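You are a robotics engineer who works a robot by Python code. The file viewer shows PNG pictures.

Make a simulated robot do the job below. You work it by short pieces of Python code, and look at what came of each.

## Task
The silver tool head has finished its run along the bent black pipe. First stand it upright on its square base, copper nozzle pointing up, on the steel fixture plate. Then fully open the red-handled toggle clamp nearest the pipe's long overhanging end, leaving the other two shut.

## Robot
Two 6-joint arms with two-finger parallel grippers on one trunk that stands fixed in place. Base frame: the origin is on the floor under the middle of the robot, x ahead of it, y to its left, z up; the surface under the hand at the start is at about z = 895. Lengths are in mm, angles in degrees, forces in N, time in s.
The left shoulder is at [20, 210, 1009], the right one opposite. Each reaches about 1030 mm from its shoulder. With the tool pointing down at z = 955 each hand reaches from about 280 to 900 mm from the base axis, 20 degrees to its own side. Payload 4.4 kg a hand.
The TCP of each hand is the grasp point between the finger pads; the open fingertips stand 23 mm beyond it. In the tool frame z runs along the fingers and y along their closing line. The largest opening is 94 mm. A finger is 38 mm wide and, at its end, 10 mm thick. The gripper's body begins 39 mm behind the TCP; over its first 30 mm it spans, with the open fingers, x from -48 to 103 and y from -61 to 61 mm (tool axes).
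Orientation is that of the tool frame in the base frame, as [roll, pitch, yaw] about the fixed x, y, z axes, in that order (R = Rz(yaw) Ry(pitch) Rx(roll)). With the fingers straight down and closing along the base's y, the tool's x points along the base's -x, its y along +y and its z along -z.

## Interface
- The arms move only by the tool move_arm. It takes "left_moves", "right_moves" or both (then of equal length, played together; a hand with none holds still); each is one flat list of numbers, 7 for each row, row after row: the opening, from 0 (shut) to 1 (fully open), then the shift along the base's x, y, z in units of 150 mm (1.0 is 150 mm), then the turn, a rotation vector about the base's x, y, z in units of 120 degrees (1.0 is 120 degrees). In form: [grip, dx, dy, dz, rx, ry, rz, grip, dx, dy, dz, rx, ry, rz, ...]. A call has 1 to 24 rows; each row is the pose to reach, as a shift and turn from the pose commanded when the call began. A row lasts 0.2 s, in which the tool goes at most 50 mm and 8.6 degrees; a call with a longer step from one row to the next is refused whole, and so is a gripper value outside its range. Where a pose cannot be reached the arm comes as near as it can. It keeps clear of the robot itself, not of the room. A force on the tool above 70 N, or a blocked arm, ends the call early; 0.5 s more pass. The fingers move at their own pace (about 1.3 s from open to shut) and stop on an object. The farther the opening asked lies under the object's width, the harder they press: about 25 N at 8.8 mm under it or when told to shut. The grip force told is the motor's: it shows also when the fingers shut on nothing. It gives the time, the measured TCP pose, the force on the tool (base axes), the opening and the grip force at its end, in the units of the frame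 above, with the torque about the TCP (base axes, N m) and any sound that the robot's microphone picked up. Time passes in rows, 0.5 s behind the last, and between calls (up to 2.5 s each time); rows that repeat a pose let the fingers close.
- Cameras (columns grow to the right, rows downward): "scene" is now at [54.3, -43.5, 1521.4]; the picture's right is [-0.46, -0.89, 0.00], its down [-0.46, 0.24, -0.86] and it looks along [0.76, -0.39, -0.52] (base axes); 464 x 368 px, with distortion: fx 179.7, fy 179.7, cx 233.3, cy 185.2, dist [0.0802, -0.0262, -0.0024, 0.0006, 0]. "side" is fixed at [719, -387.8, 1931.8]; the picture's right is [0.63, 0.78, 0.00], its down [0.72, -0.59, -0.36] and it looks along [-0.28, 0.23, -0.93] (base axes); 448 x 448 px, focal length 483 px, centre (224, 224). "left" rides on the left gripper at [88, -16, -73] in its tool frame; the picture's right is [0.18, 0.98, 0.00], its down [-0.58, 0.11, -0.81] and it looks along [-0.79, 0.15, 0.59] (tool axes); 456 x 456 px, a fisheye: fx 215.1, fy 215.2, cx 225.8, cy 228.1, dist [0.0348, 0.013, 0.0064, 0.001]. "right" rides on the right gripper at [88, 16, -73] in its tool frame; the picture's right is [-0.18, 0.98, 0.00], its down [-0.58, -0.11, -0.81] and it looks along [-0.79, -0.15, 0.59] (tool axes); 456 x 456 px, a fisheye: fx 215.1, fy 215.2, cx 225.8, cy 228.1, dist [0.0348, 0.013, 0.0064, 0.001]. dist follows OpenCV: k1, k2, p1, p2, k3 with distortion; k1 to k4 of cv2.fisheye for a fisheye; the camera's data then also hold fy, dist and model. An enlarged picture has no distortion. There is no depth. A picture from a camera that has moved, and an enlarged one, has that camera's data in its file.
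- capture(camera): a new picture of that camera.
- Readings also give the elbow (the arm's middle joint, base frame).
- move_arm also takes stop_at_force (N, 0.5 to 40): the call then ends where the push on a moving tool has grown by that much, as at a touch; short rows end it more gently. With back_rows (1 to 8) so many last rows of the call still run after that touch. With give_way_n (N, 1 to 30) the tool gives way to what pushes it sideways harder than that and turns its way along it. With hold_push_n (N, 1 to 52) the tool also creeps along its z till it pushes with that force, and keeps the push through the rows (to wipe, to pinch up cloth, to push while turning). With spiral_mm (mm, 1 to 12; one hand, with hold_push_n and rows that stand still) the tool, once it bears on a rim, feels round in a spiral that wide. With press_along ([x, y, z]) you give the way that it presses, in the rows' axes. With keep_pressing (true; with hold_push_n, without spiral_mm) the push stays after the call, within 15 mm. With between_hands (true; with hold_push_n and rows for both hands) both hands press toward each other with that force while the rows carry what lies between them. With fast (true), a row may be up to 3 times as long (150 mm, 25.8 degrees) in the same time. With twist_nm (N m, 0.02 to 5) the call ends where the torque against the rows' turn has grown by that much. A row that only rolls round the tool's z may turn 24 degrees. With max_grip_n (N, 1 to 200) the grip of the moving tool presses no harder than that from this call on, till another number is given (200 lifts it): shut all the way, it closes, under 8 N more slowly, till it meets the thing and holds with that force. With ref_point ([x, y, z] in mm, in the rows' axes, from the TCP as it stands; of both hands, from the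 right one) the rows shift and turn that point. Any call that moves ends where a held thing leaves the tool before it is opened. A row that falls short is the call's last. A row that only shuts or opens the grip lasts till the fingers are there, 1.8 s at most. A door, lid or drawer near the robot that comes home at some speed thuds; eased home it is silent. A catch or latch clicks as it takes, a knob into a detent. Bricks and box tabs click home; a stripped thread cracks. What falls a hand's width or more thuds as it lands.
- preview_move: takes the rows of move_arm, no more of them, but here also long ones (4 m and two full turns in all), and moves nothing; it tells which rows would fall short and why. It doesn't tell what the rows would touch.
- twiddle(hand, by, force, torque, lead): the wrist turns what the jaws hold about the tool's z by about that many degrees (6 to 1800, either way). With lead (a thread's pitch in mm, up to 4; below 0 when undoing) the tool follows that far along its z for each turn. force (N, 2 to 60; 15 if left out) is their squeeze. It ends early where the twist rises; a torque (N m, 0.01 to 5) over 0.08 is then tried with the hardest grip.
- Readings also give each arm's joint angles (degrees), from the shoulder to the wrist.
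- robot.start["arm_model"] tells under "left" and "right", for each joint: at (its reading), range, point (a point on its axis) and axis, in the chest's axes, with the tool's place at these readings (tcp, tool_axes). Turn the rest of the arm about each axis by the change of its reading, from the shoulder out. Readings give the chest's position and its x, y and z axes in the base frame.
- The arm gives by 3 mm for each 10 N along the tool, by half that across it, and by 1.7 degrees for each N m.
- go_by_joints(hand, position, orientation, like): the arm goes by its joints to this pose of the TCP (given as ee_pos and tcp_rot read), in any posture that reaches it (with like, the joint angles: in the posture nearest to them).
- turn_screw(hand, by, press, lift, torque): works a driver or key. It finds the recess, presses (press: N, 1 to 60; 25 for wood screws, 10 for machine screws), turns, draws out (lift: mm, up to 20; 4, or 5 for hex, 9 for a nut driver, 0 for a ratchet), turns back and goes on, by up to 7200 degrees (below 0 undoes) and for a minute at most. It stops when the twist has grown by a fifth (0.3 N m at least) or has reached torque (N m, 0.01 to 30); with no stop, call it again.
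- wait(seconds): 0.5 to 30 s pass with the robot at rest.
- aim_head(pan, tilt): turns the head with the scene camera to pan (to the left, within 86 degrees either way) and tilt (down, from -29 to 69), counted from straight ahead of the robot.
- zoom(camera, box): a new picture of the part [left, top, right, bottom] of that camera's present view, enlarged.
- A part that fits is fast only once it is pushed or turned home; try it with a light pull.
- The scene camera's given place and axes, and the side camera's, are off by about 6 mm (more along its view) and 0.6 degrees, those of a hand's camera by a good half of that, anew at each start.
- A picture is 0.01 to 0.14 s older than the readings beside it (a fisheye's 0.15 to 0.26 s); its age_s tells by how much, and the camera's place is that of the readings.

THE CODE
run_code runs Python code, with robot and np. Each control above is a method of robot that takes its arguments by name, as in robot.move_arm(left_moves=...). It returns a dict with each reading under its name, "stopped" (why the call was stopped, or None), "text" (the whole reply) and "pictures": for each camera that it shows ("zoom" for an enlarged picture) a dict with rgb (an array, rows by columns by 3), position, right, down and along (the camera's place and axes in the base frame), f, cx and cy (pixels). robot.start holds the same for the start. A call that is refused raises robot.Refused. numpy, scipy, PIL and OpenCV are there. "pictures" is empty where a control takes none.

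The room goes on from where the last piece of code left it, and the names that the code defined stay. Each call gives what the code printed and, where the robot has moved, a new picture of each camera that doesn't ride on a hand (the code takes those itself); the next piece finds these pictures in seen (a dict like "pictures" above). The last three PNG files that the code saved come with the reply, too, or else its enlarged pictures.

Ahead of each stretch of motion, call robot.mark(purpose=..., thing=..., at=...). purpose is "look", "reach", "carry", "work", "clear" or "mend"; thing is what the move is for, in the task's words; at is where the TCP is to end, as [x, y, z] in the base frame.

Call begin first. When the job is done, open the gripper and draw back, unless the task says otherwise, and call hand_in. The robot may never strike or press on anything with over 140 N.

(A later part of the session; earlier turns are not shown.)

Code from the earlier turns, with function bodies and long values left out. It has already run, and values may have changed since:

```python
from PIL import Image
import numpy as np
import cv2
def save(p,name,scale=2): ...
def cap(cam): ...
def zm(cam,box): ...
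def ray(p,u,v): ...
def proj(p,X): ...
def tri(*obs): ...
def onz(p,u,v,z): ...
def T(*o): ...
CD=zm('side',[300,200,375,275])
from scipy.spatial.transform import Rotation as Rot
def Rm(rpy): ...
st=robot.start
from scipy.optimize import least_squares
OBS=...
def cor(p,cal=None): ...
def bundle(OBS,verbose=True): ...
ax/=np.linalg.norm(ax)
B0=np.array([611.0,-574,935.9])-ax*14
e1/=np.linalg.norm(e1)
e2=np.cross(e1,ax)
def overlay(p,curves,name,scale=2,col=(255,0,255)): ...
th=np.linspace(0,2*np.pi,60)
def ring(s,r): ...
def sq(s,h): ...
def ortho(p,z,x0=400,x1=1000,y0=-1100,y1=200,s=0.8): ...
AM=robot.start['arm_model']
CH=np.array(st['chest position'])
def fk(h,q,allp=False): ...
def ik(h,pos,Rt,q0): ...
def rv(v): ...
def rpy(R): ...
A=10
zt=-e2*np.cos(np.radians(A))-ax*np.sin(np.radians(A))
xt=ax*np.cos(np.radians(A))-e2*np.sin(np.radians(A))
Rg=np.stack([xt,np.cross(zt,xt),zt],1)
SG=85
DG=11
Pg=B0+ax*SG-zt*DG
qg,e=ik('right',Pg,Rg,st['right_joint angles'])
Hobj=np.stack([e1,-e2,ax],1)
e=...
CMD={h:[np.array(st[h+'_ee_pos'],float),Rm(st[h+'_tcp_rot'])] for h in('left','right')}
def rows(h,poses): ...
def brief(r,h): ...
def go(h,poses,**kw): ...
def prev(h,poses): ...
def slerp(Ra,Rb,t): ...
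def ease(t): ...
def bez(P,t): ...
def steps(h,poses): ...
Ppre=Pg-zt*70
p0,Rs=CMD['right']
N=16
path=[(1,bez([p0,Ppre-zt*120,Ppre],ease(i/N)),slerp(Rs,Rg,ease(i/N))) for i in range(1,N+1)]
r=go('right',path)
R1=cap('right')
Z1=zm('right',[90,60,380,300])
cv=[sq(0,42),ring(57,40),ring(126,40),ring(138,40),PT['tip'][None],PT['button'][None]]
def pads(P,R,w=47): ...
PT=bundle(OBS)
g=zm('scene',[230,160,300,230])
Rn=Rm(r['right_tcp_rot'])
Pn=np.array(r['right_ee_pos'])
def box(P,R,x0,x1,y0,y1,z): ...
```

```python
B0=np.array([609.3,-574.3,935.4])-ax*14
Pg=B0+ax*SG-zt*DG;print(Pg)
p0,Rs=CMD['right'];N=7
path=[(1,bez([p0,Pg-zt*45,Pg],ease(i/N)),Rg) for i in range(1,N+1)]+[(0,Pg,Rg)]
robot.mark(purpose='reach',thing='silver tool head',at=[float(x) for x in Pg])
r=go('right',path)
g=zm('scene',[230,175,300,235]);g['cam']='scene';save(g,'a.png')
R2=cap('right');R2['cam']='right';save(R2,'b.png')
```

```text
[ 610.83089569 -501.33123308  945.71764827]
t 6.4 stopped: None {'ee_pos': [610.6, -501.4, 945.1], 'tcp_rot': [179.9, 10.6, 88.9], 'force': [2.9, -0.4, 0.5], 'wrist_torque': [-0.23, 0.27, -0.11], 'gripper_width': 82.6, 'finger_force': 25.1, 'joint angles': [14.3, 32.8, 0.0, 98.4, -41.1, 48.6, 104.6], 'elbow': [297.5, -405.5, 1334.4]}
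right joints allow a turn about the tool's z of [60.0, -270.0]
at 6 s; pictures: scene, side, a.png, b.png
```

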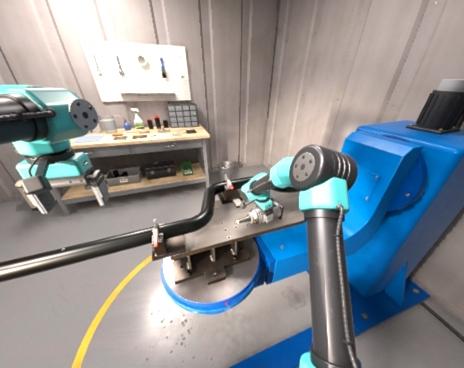

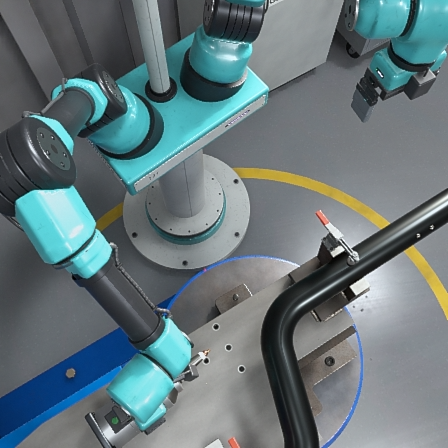

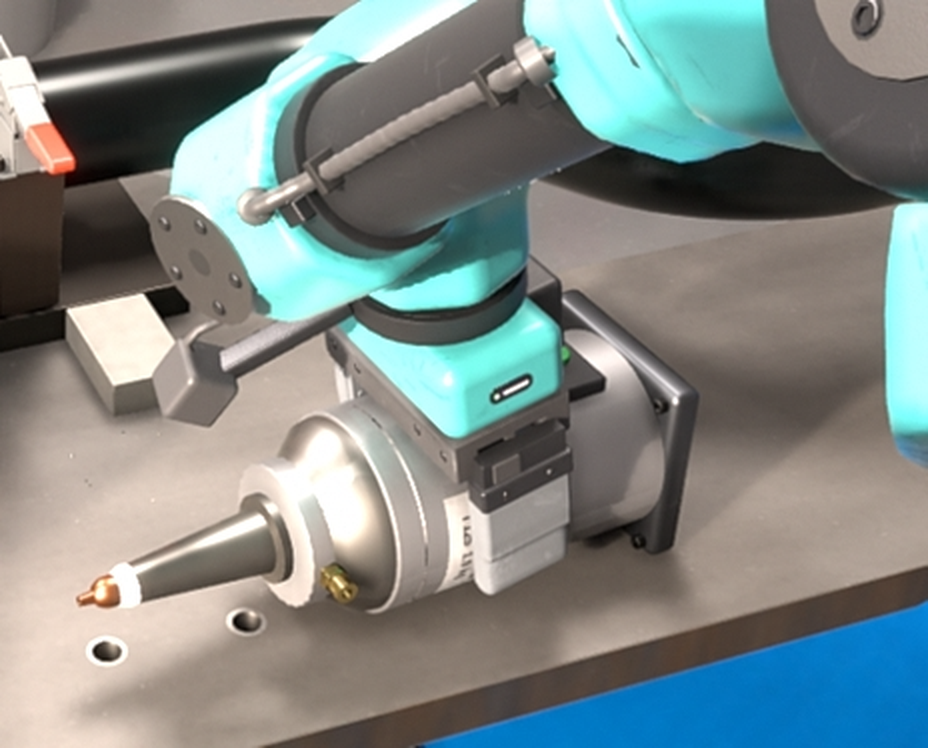

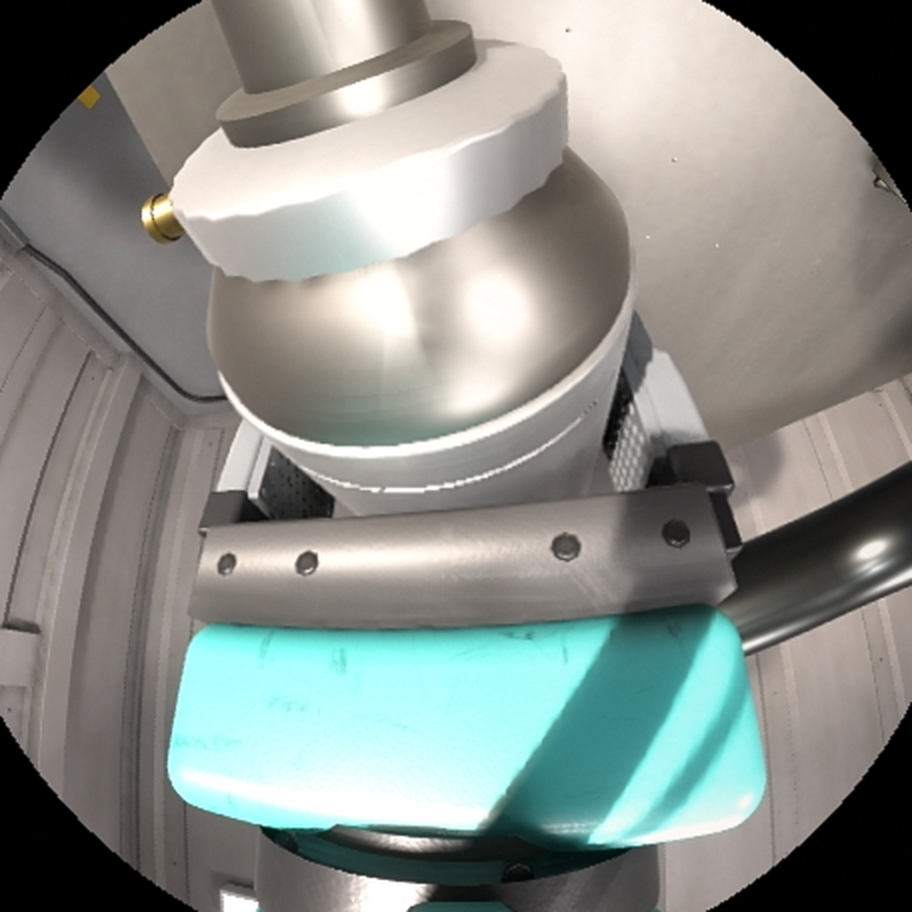

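```python
PHI=50
Hf=rv([0,0,PHI-90]);Rrel=Hobj.T@Rg;Prel=Hobj.T@(Pg-B0)
PLACE=np.array([628,-515,893.5])
Pf=PLACE+Hf@Prel;Rf=Hf@Rrel;print(Pf,rpy(Rf))
robot.mark(purpose='carry',thing='silver tool head',at=[float(x) for x in Pf])
N=5
path=[(0,Pg+np.array([0,0,26])*ease(i/N),Rg) for i in range(1,N+1)]
r=go('right',path)
g=zm('scene',[230,175,300,235]);g['cam']='scene';save(g,'a.png')
R3=cap('right');R3['cam']='right';save(R3,'b.png')
```

```text
[ 621.03675556 -523.29847157  980.41012995] [180. -80.  50.]
t 7.7 stopped: None {'ee_pos': [610.5, -501.2, 970.3], 'tcp_rot': [180.0, 10.3, 88.9], 'force': [-0.4, -0.1, -18.5], 'wrist_torque': [0.1, -0.01, 0.01], 'gripper_width': 82.6, 'finger_force': 24.9, 'joint angles': [13.4, 31.1, 0.0, 96.9, -38.9, 51.5, 102.4], 'elbow': [286.8, -402.1, 1343.2]}
right joints allow a turn about the tool's z of [70.0, -270.0]
at 8 s; pictures: scene, side, a.png, b.png
```

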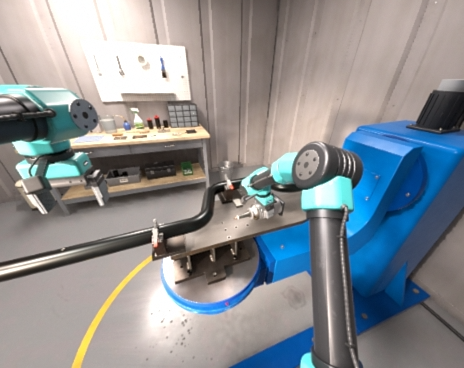

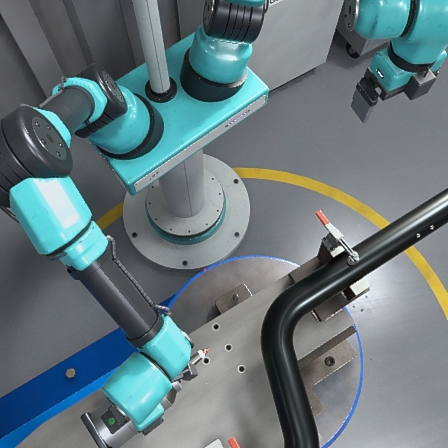

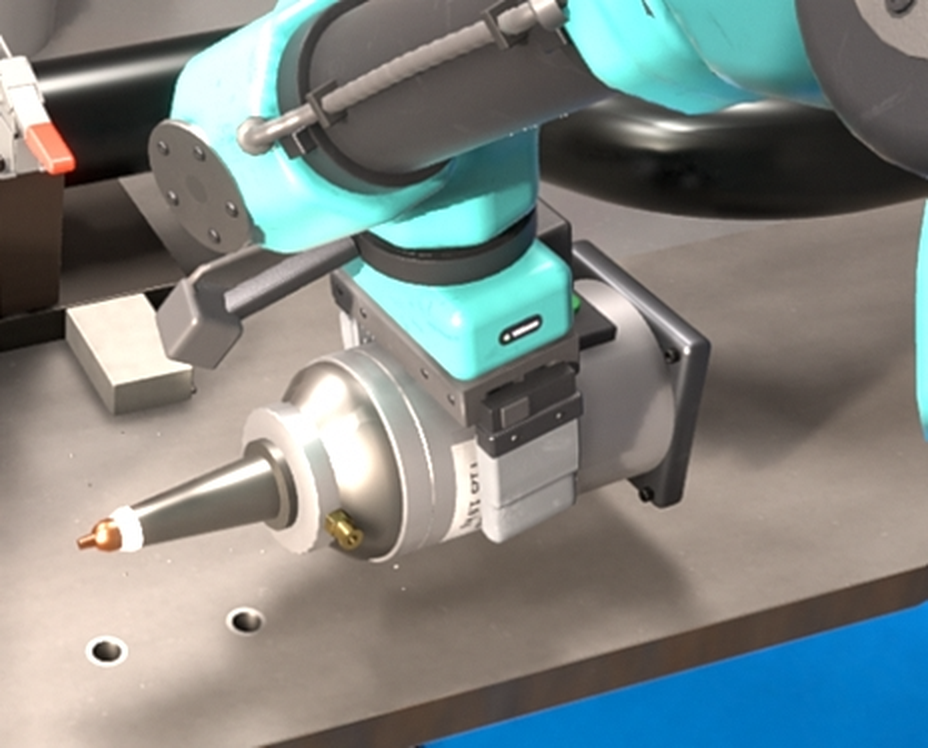

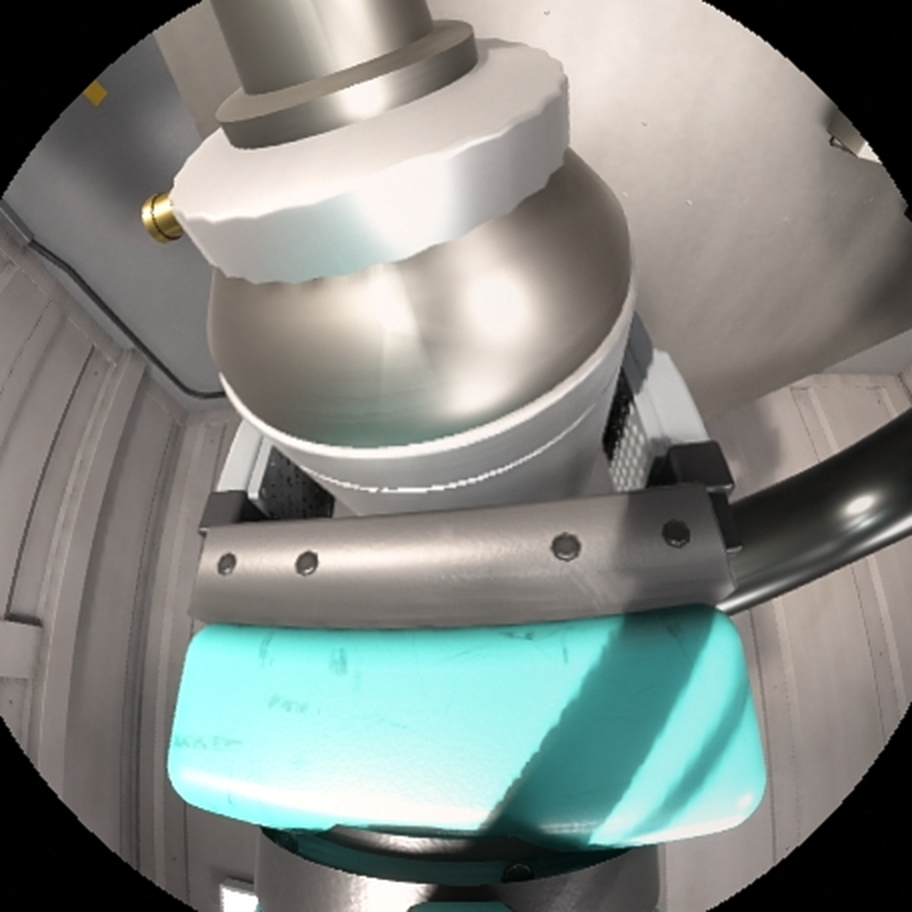

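```python
p0,Rs=CMD['right'];N=21
Pe=Pf+[0,0,10]
path=[(0,bez([p0,p0+[2,-3,55],Pe+[0,0,30],Pe],ease(i/N)),slerp(Rs,Rf,ease(i/N))) for i in range(1,N+1)]
corn=np.array([[a*42,b*42,0] for a in(1,-1) for b in(1,-1)]+[[0,0,255]])
def objpts(P,R,pts=corn): return P+(R@Rrel.T@(pts-Prel).T).T
cl=[round(objpts(P,R)[:,2].min()-893.5) for _,P,R in path];print(cl)
steps('right',path);t=robot.preview_move(right_moves=rows('right',path))['text'];print(t)
assert min(cl)>=9 and 'every row is in reach' in t
r=go('right',path);print(Pe,rpy(Rf))
U1=zm('scene',[230,160,310,235]);U1['cam']='scene'
U2=zm('side',[60,318,190,448]);U2['cam']='side'
R4=cap('right');R4['cam']='right';save(R4,'c.png')
def model(P,R):
    rg=lambda s,rr:np.stack([rr*np.cos(th),rr*np.sin(th),np.full(len(th),s)],1)
    return [objpts(P,R,c) for c in (np.array([[42,42,0],[42,-42,0],[-42,-42,0],[-42,42,0],[42,42,0]]),rg(138,41),rg(167,29),np.array([[0,0,254.6]]))]
m=model(np.array(r['right_ee_pos']),Rm(r['right_tcp_rot']))
overlay(U1,m,'a.png');overlay(U2,m,'b.png')
```

```text
[26, 26, 26, 26, 26, 25, 23, 21, 19, 17, 15, 13, 11, 10, 10, 9, 9, 9, 10, 10, 10]
max step 6.0 6.9
every row is in reach
t 12.2 stopped: None {'ee_pos': [620.3, -523.8, 990.1], 'tcp_rot': [178.6, -79.7, 51.1], 'force': [0.2, 0.0, -19.2], 'wrist_torque': [-0.14, 0.14, -0.03], 'gripper_width': 82.6, 'finger_force': 24.6, 'joint angles': [38.1, 37.3, 0.0, 78.0, 69.3, 74.0, 54.6], 'elbow': [270.3, -512.0, 1266.9]}
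right joints allow a turn about the tool's z of [110.0, -220.0]
[ 621.03675556 -523.29847157  990.41012995] [180. -80.  50.]
at 12 s; pictures: scene, side, c.png, a.png, b.png
```

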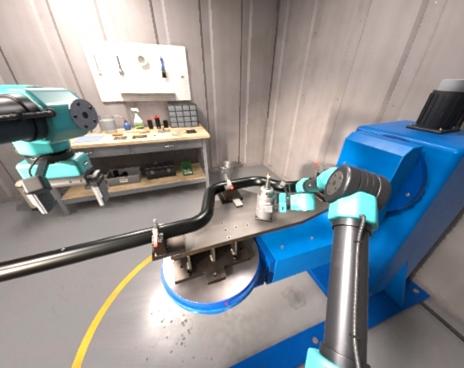

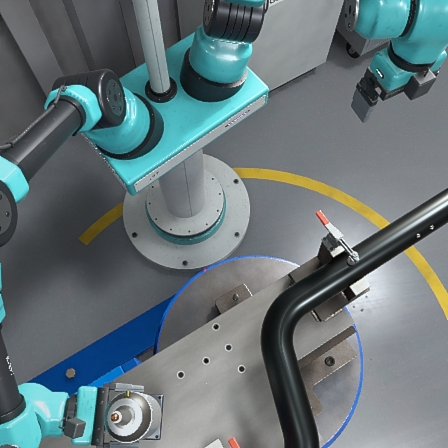

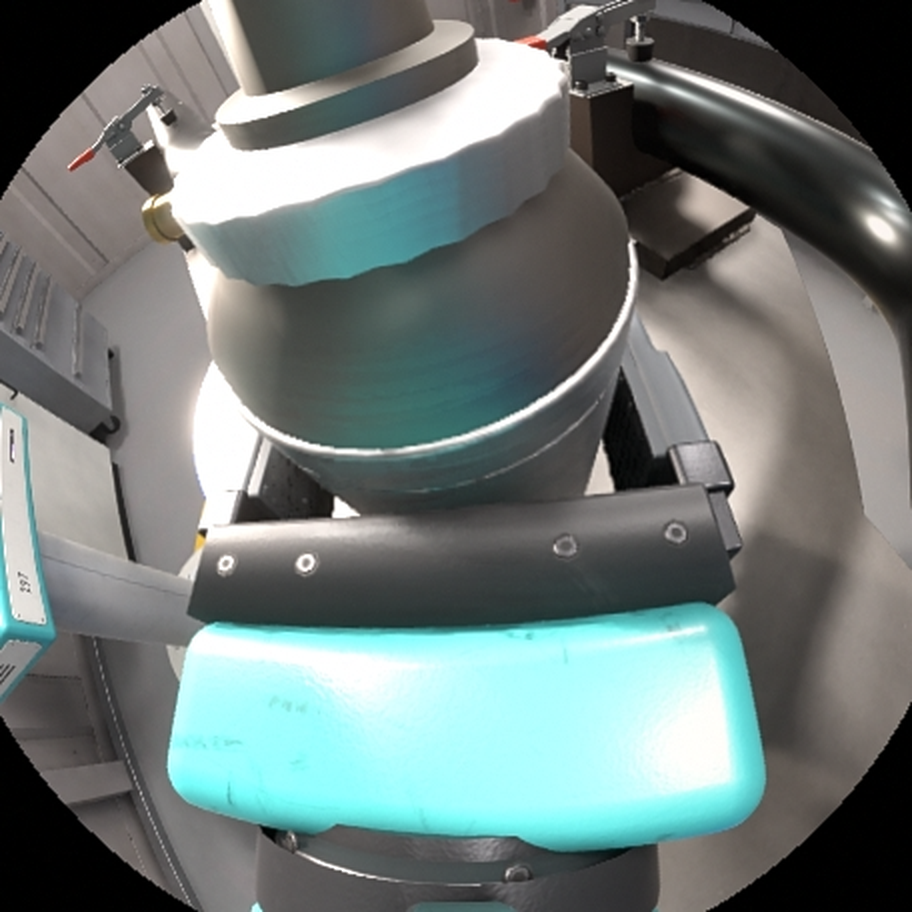

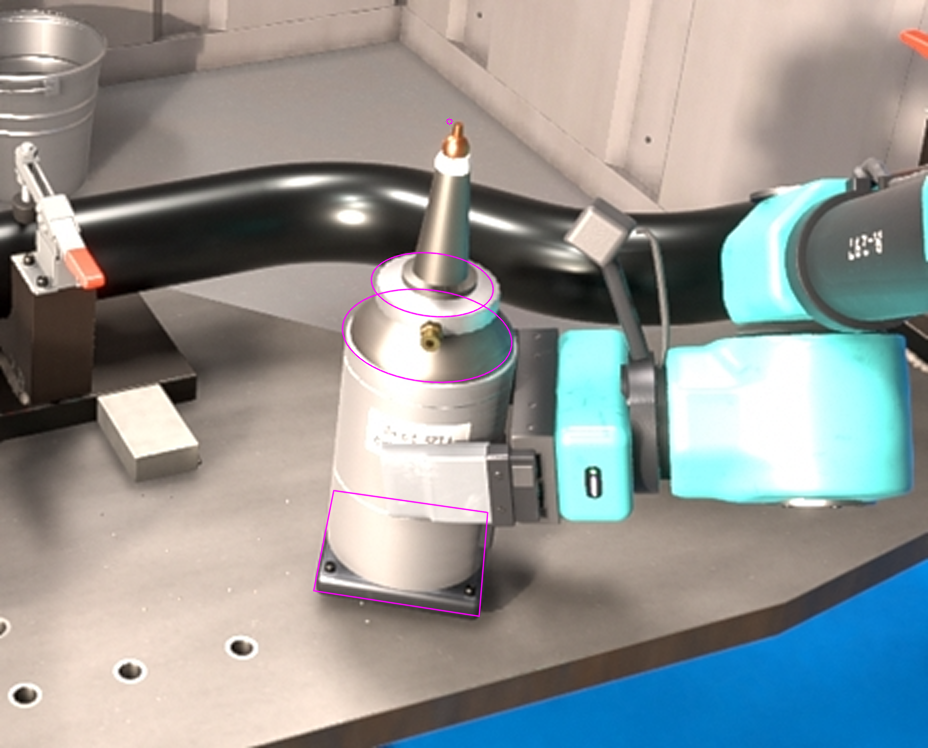

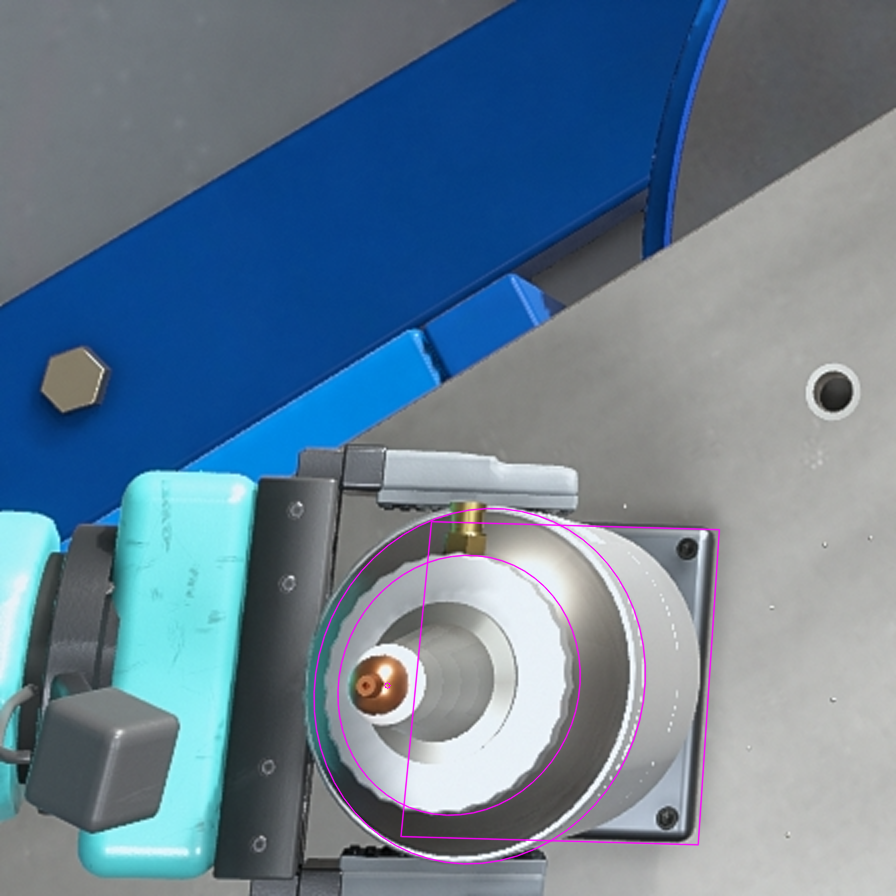

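```python
CR2=zm('right',[28,35,98,105]);CR2['cam']='right';save(CR2,'a.png')
p0,Rs=CMD['right'];N=8
Rf2=rv(Rf[:,1]*-0.5)@Rf
print(rpy(Rf2))
path=[(0,p0+np.array([0,0,-16])*i/N,slerp(Rs,Rf2,min(1,i/3))) for i in range(1,N+1)]
r=go('right',path,stop_at_force=11)
U1=zm('scene',[230,160,310,235]);U1['cam']='scene';save(U1,'b.png')
```

```text
[180.  -79.5  50. ]
t 13.9 stopped: stopped in row 6 (right hand): the force on the tool changed by as much as was asked; the commanded pose now lies on the row's line, as far along as the tool got {'ee_pos': [620.7, -523.2, 984.5], 'tcp_rot': [180.0, -79.1, 49.8], 'force': [-0.4, 0.6, -14.6], 'wrist_torque': [-0.15, 0.31, -0.06], 'gripper_width': 82.6, 'finger_force': 25.2, 'joint angles': [38.1, 37.7, 0.0, 78.0, 68.9, 73.6, 54.7], 'elbow': [269.2, -515.4, 1264.1]}
right joints allow a turn about the tool's z of [110.0, -220.0]
stopped in row 6 (right hand) the force on the tool changed by as much as was asked; the commanded pose now lies on the row's line, as far along as the tool got
at 14 s; pictures: scene, side, a.png, b.png
```

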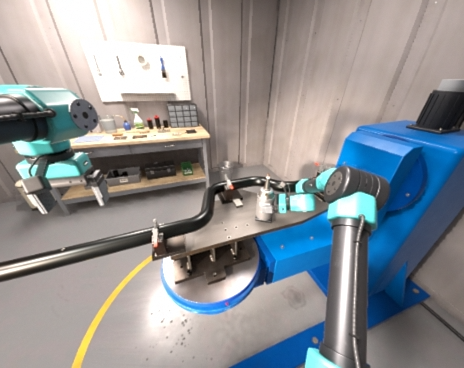

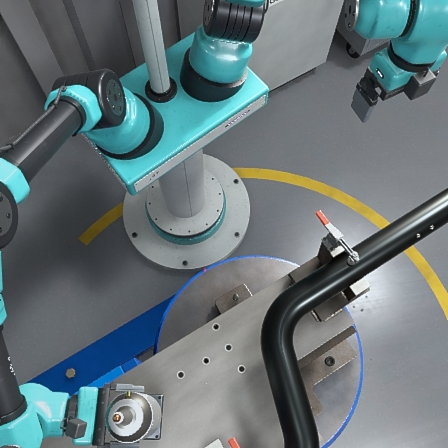

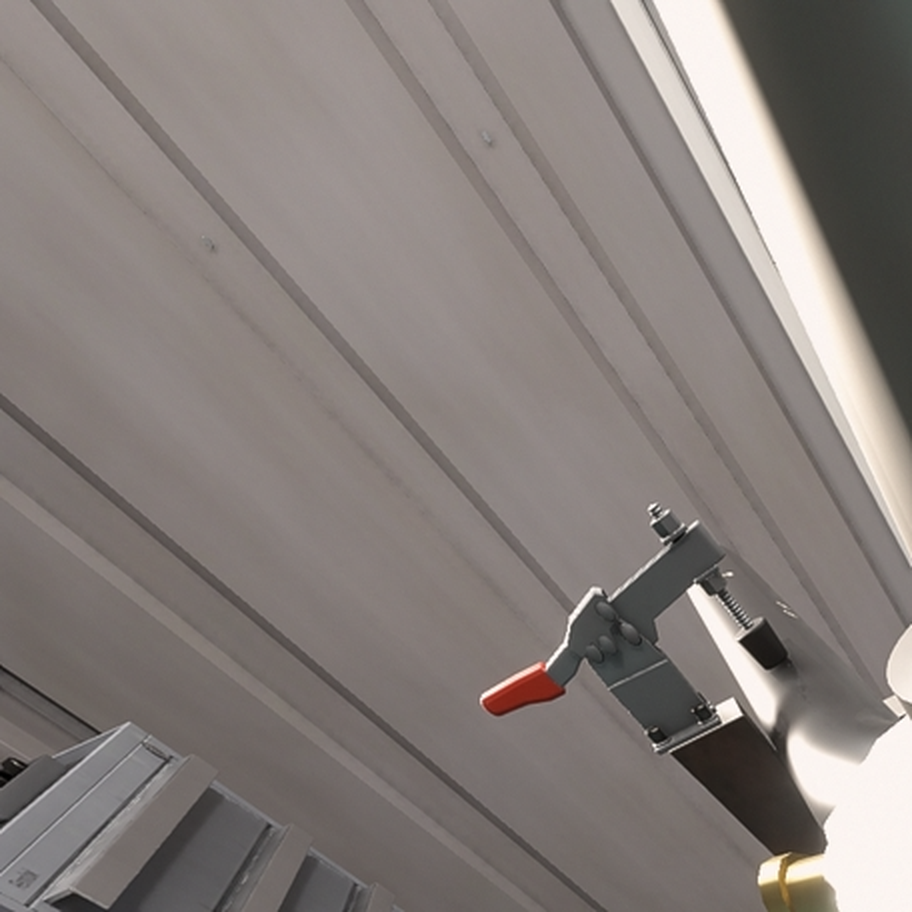

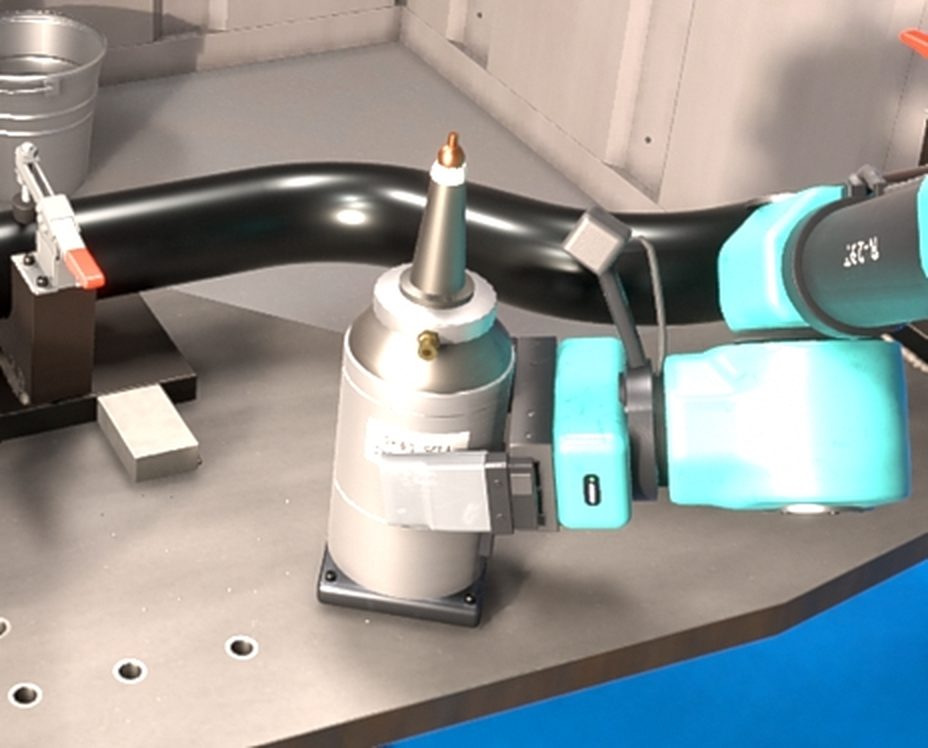

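```python
p0,Rs=CMD['right']
r=go('right',[(0,p0+[0,0,-1.1],Rs),(0,p0+[0,0,-2.2],Rs)])
if r['right_force'][2]>-8:
    p0,Rs=CMD['right'];z=Rs[:,2]
    Pback=p0-z*110+[0,0,35]
    robot.mark(purpose='clear',thing='silver tool head',at=[float(x) for x in Pback])
    N=9
    path=[(1,p0,Rs)]+[(1,bez([p0,p0-z*75,Pback],ease(i/N)),Rs) for i in range(1,N+1)]
    t=robot.preview_move(right_moves=rows('right',path))['text'];print(t)
    assert 'every row is in reach' in t
    r=go('right',path)
U1=zm('scene',[230,160,310,235]);U1['cam']='scene';save(U1,'a.png')
U2=zm('side',[60,318,190,448]);U2['cam']='side';save(U2,'b.png')
R5=cap('right');R5['cam']='right';save(R5,'c.png')
```

```text
t 14.5 stopped: None {'ee_pos': [620.6, -522.9, 984.5], 'tcp_rot': [179.7, -79.1, 50.1], 'force': [3.8, -1.7, -4.4], 'wrist_torque': [-0.21, 0.48, 0.13], 'gripper_width': 82.6, 'finger_force': 24.6, 'joint angles': [38.1, 37.7, 0.0, 78.0, 68.8, 73.7, 54.6], 'elbow': [269.9, -511.5, 1263.7]}
right joints allow a turn about the tool's z of [110.0, -220.0]
every row is in reach
t 17.9 stopped: None {'ee_pos': [550.4, -605.9, 1038.2], 'tcp_rot': [-179.6, -79.5, 49.5], 'force': [1.5, -0.6, 1.0], 'wrist_torque': [-0.02, 0.03, 0.02], 'gripper_width': 94.1, 'finger_force': 0.0, 'joint angles': [46.1, 32.6, 0.0, 74.7, 65.3, 84.0, 59.6], 'elbow': [216.9, -529.6, 1286.9]}
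right joints allow a turn about the tool's z of [110.0, -230.0]
at 18 s; pictures: scene, side, a.png, b.png, c.png
```

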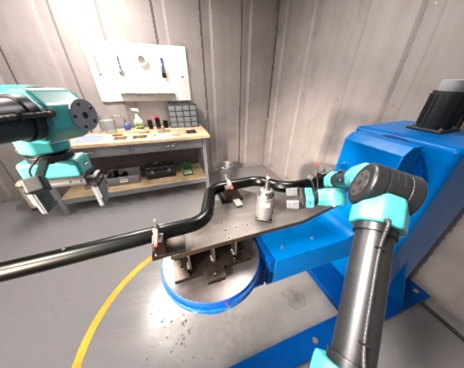

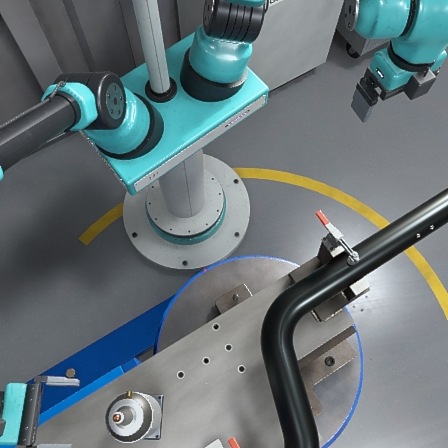

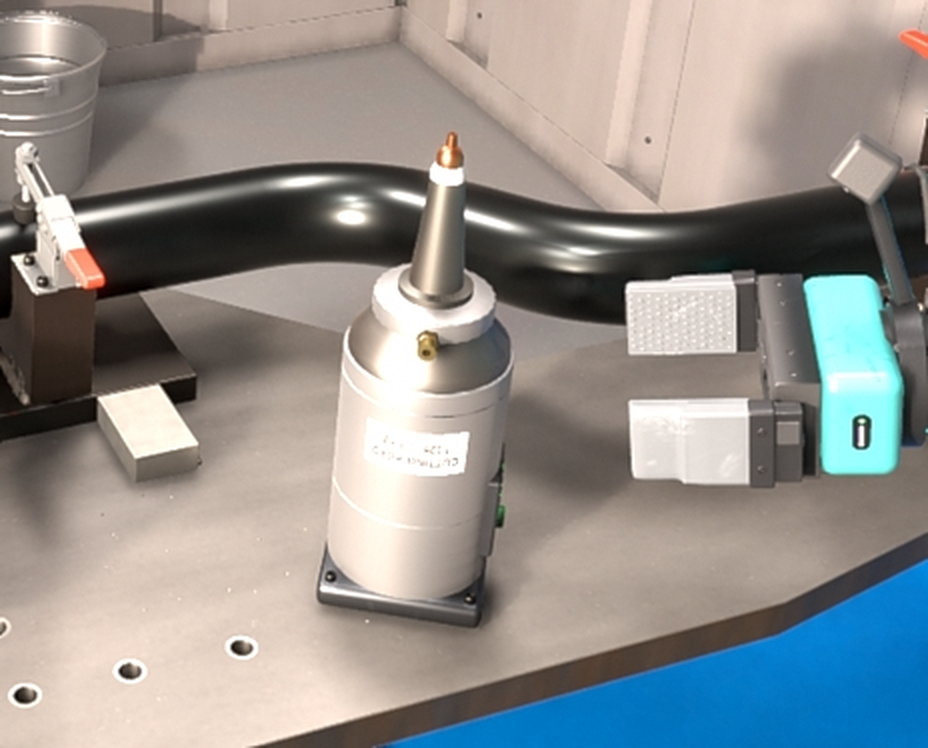

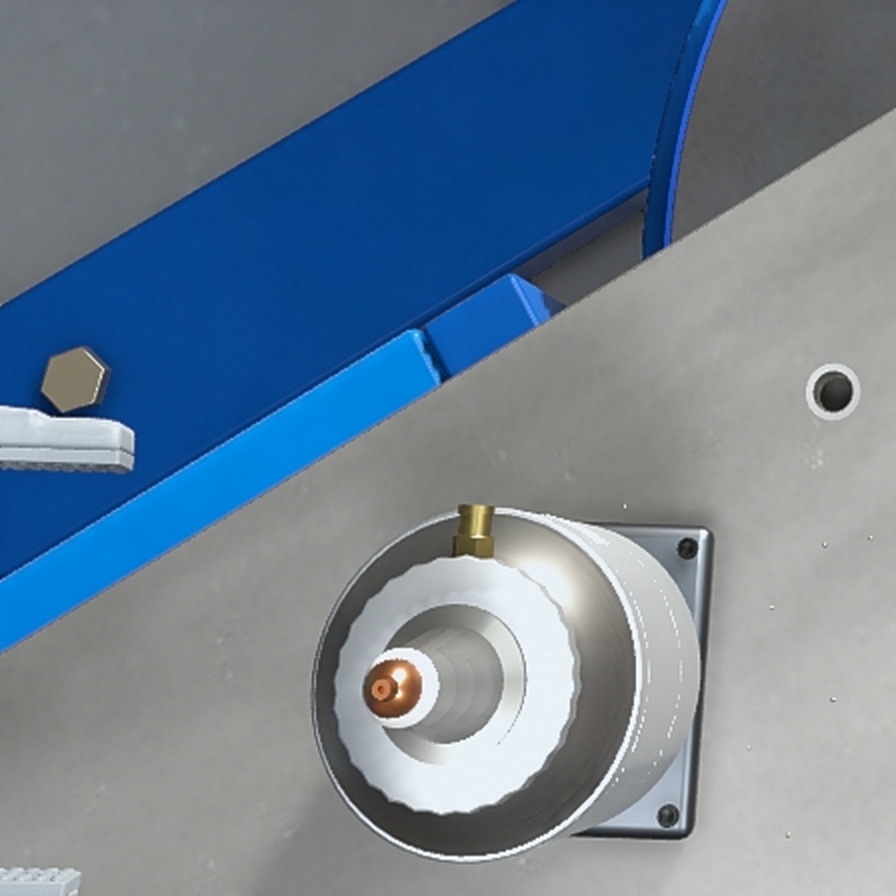

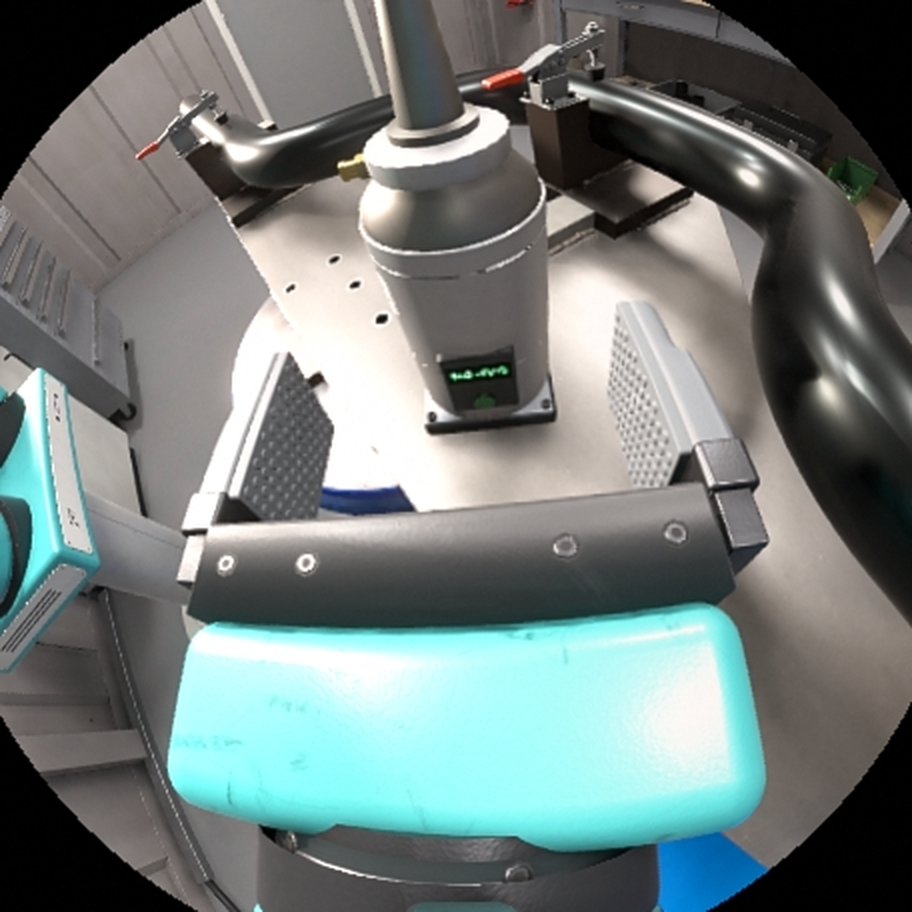

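```python
cu=((PT['c_s2']-PT['c_s1'])+(PT['c_s4']-PT['c_s3']));cu[2]=0;cu/=np.linalg.norm(cu)
c2=PT['c_spin']-(PT['c_redR']+PT['c_redL'])/2;print(np.degrees(np.arctan2(cu[1],cu[0])),np.degrees(np.arctan2(c2[1],c2[0])))
YAW=-7.3;cu=np.array([np.cos(np.radians(YAW)),np.sin(np.radians(YAW)),0]);cn=np.array([-cu[1],cu[0],0])
C0=(PT['c_seamR']+PT['c_seamL'])/2;C0[2]=0;print(C0)
def W(u,z,n=0): return C0+cu*u+cn*n+np.array([0,0,z])
def UNZ(P): return np.array([(P-C0)@cu,(P-C0)@cn,P[2]]).round(1)
def sideview(p,name,n=-7,u0=-110,u1=80,z0=975,z1=1125,s=5.5,pts=()):
    us=np.arange(u0,u1,1/s);zs=np.arange(z1,z0,-1/s)
    Z,U=np.meshgrid(zs,us,indexing='ij')
    X=C0+cn*n+U.reshape(-1,1)*cu+Z.reshape(-1,1)*np.array([0,0,1])
    uv=proj(cor(p),X).reshape(*U.shape,2).astype(np.float32)
    im=cv2.remap(p['rgb'].astype(np.uint8),uv[...,0]-.5,uv[...,1]-.5,cv2.INTER_CUBIC)
    im=(255*(im/255.)**0.75).astype(np.uint8);o=im.copy()
    for u in range(int(np.ceil(u0/10)*10),u1,10):
        c=int((u-u0)*s);cv2.line(o,(c,0),(c,im.shape[0]),(0,255,0),1)
    for z in range(int(np.ceil(z0/10)*10),z1,10):
        rr=int((z1-z)*s);cv2.line(o,(0,rr),(im.shape[1],rr),(0,255,0),1)
    im=cv2.addWeighted(im,.75,o,.25,0)
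    for u in range(int(np.ceil(u0/10)*10),u1,10): cv2.putText(im,str(u),(int((u-u0)*s)+2,12),0,.4,(0,0,255))
    for z in range(int(np.ceil(z0/10)*10),z1,10): cv2.putText(im,str(z),(2,int((z1-z)*s)-2),0,.4,(0,0,255))
    for c in pts: cv2.polylines(im,[np.array([[(u-u0)*s,(z1-z)*s] for u,z in c]).astype(np.int32)],False,(255,0,255),1,cv2.LINE_AA)
    Image.fromarray(im).save(name)
CR3=zm('right',[60,30,120,90]);CR3['cam']='right';save(CR3,'a.png')
sideview(CR3,'b.png');sideview(CD,'c.png')
```

```text
-7.305313099254168 -7.179349431992743
[600.1904058   -4.35881742   0.        ]
at 18 s; pictures: a.png, b.png, c.png
```

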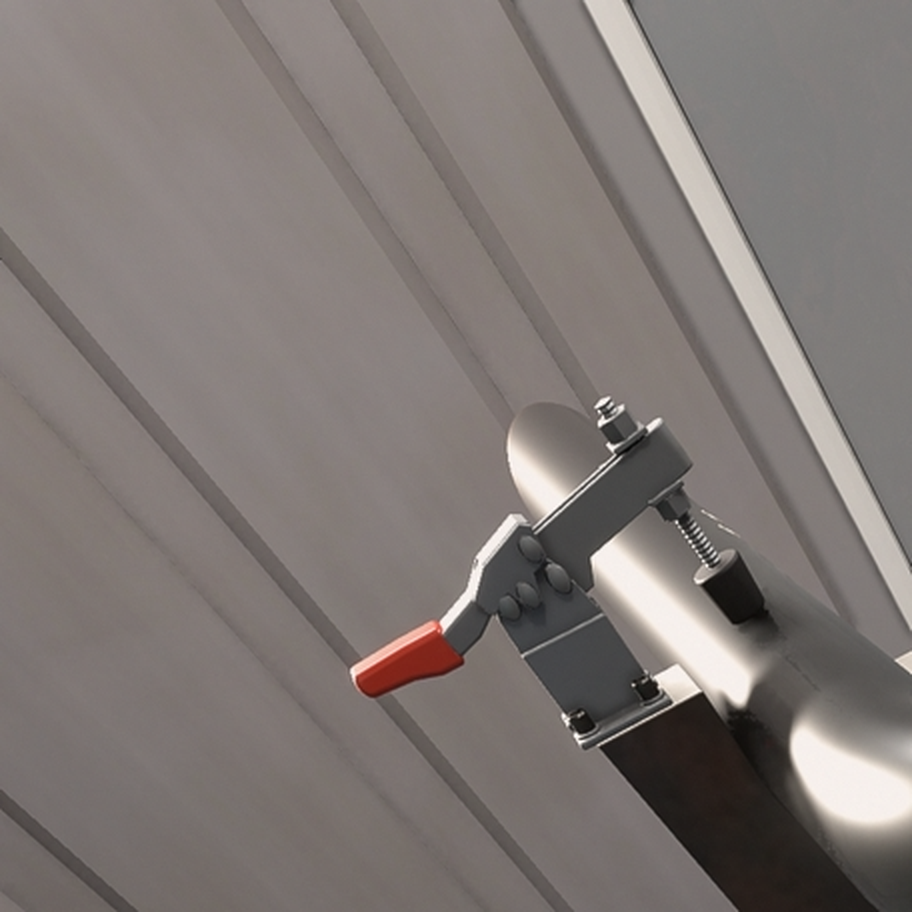

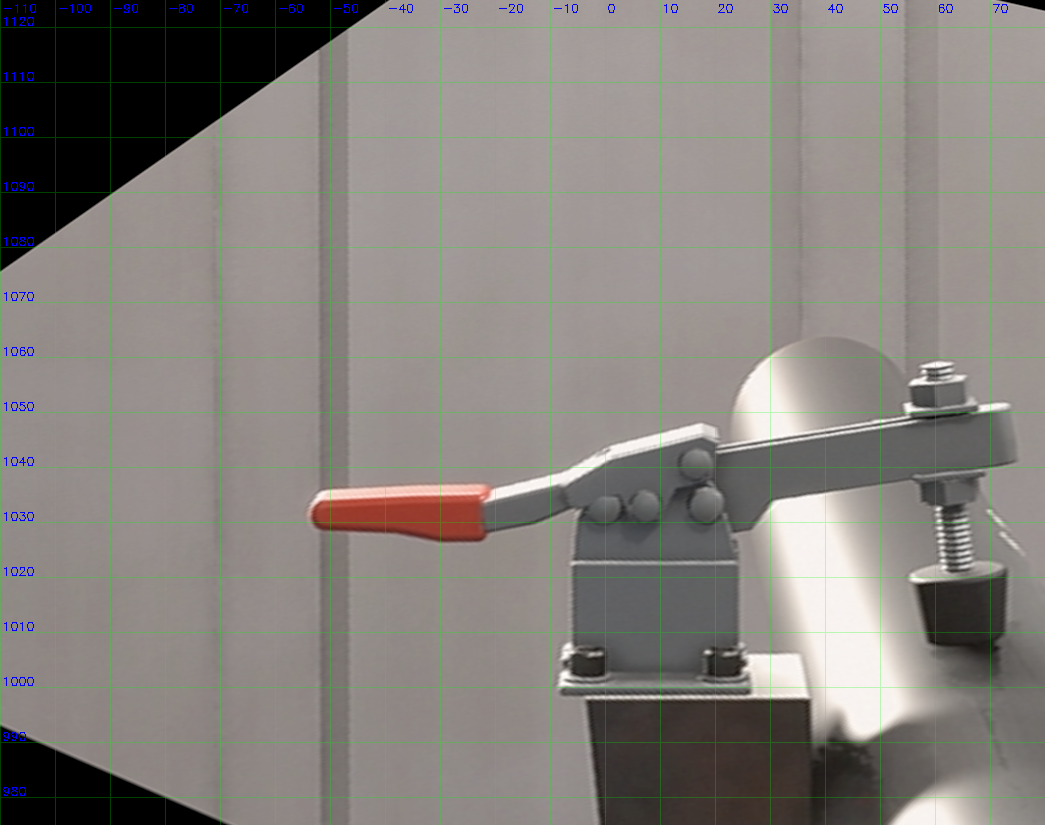

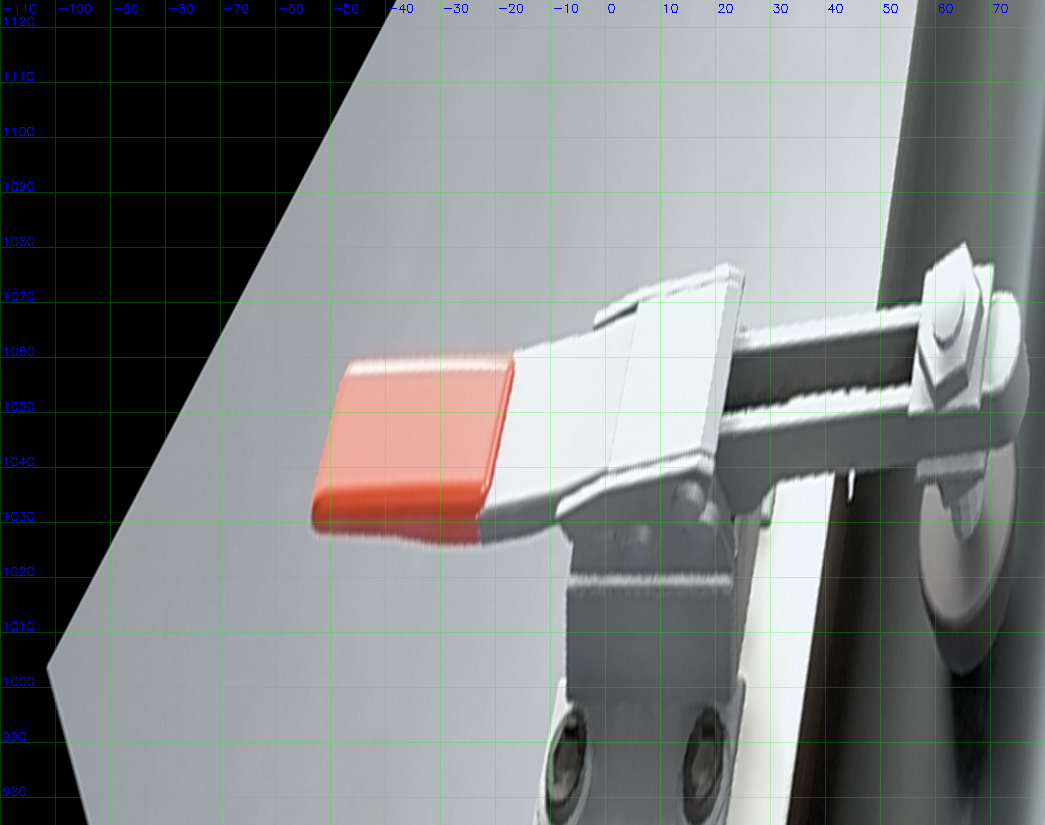

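```python
def Rpush(al,yaw=0):
    a=np.radians(al);up=np.array([0,0,1.])
    z=cu*np.cos(a)-up*np.sin(a);x=-cu*np.sin(a)-up*np.cos(a)
    return rv([0,0,yaw])@np.stack([x,np.cross(z,x),z],1)
EC=np.array([-19,0,23.])
def poseE(u,z,al,n=0):
    R=Rpush(al);return W(u,z,n)-R@EC,R
q0=st['left_joint angles']
for al in (45,35,25,15):
    P,R=poseE(-62,1012,al);q=q0;qs=[]
    for t in np.linspace(0,1,11)[1:]:
        q,e=ik('left',CMD['left'][0]+(P-CMD['left'][0])*t,slerp(CMD['left'][1],R,t),q);qs.append(q)
    print(al,'j5',np.array(qs)[:,4].round(),'j6',np.array(qs)[:,5].round())
    for u,z in((-62,1012),(-38,1012),(-36,1045),(-20,1070),(5,1082)):
        P,R=poseE(u,z,al);q,e=ik('left',P,R,q);pp=fk('left',q,True)[2]
        print('   ',u,z,q.round(),pp[3].round(),pp[5].round())
```

```text
45 j5 [ -19.  -22.  -26.  -32.  -40.  -53.  -72.  -96. -117. -132.] j6 [77. 68. 60. 51. 42. 35. 29. 28. 30. 36.]
    -62 1012 [ -25.   27.    0.  140. -132.   36.  138.] [ 246.  249. 1419.] [ 385.   23. 1140.]
    -38 1012 [ -24.   29.    0.  137. -131.   35.  136.] [ 257.  246. 1413.] [ 409.   20. 1140.]
    -36 1045 [ -26.   25.    0.  135. -124.   33.  129.] [ 233.  251. 1425.] [ 411.   20. 1173.]
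    -20 1070 [ -27.   24.    0.  132. -116.   31.  122.] [ 225.  251. 1430.] [ 427.   18. 1198.]
    5 1082 [ -27.   25.    0.  128. -111.   30.  116.] [ 231.  246. 1427.] [ 452.   15. 1210.]
35 j5 [ -20.  -23.  -29.  -36.  -49.  -69.  -96. -121. -137. -147.] j6 [76. 66. 56. 46. 37. 30. 28. 31. 38. 48.]
    -62 1012 [ -23.   29.    0.  142. -147.   48.  150.] [ 265.  247. 1408.] [ 365.   26. 1111.]
    -38 1012 [ -22.   31.    0.  139. -147.   46.  148.] [ 275.  245. 1402.] [ 389.   23. 1111.]
    -36 1045 [ -24.   27.    0.  138. -142.   42.  144.] [ 249.  253. 1417.] [ 391.   22. 1144.]
    -20 1070 [ -25.   26.    0.  135. -137.   39.  139.] [ 238.  255. 1422.] [ 407.   20. 1169.]
    5 1082 [ -24.   26.    0.  131. -135.   37.  136.] [ 244.  253. 1420.] [ 432.   17. 1181.]
25 j5 [ -20.  -25.  -31.  -42.  -61.  -89. -118. -138. -149. -156.] j6 [75. 64. 53. 42. 33. 28. 30. 37. 49. 61.]
    -62 1012 [ -21.   33.    0.  144. -156.   61.  156.] [ 291.  240. 1392.] [ 351.   28. 1079.]
    -38 1012 [ -20.   34.    0.  140. -156.   59.  155.] [ 299.  240. 1386.] [ 375.   25. 1079.]
    -36 1045 [ -22.   30.    0.  139. -153.   55.  153.] [ 271.  248. 1404.] [ 377.   24. 1112.]
    -20 1070 [ -22.   28.    0.  136. -151.   50.  149.] [ 258.  253. 1412.] [ 393.   22. 1137.]
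    5 1082 [ -22.   29.    0.  132. -149.   47.  147.] [ 261.  252. 1410.] [ 417.   19. 1149.]
15 j5 [ -21.  -26.  -35.  -49.  -75. -110. -135. -150. -158. -163.] j6 [74. 61. 49. 38. 29. 28. 35. 47. 61. 76.]
    -62 1012 [ -19.   38.    0.  145. -163.   76.  160.] [ 322.  230. 1369.] [ 342.   29. 1045.]
    -38 1012 [ -18.   38.    0.  141. -163.   73.  159.] [ 327.  232. 1364.] [ 366.   26. 1045.]
    -36 1045 [ -20.   34.    0.  141. -161.   68.  157.] [ 298.  240. 1386.] [ 368.   25. 1078.]
    -20 1070 [ -21.   32.    0.  138. -159.   63.  155.] [ 283.  246. 1397.] [ 384.   23. 1103.]
    5 1082 [ -20.   32.    0.  134. -159.   60.  154.] [ 284.  247. 1396.] [ 409.   20. 1115.]
at 18 s; pictures: none, as the robot has not moved
```

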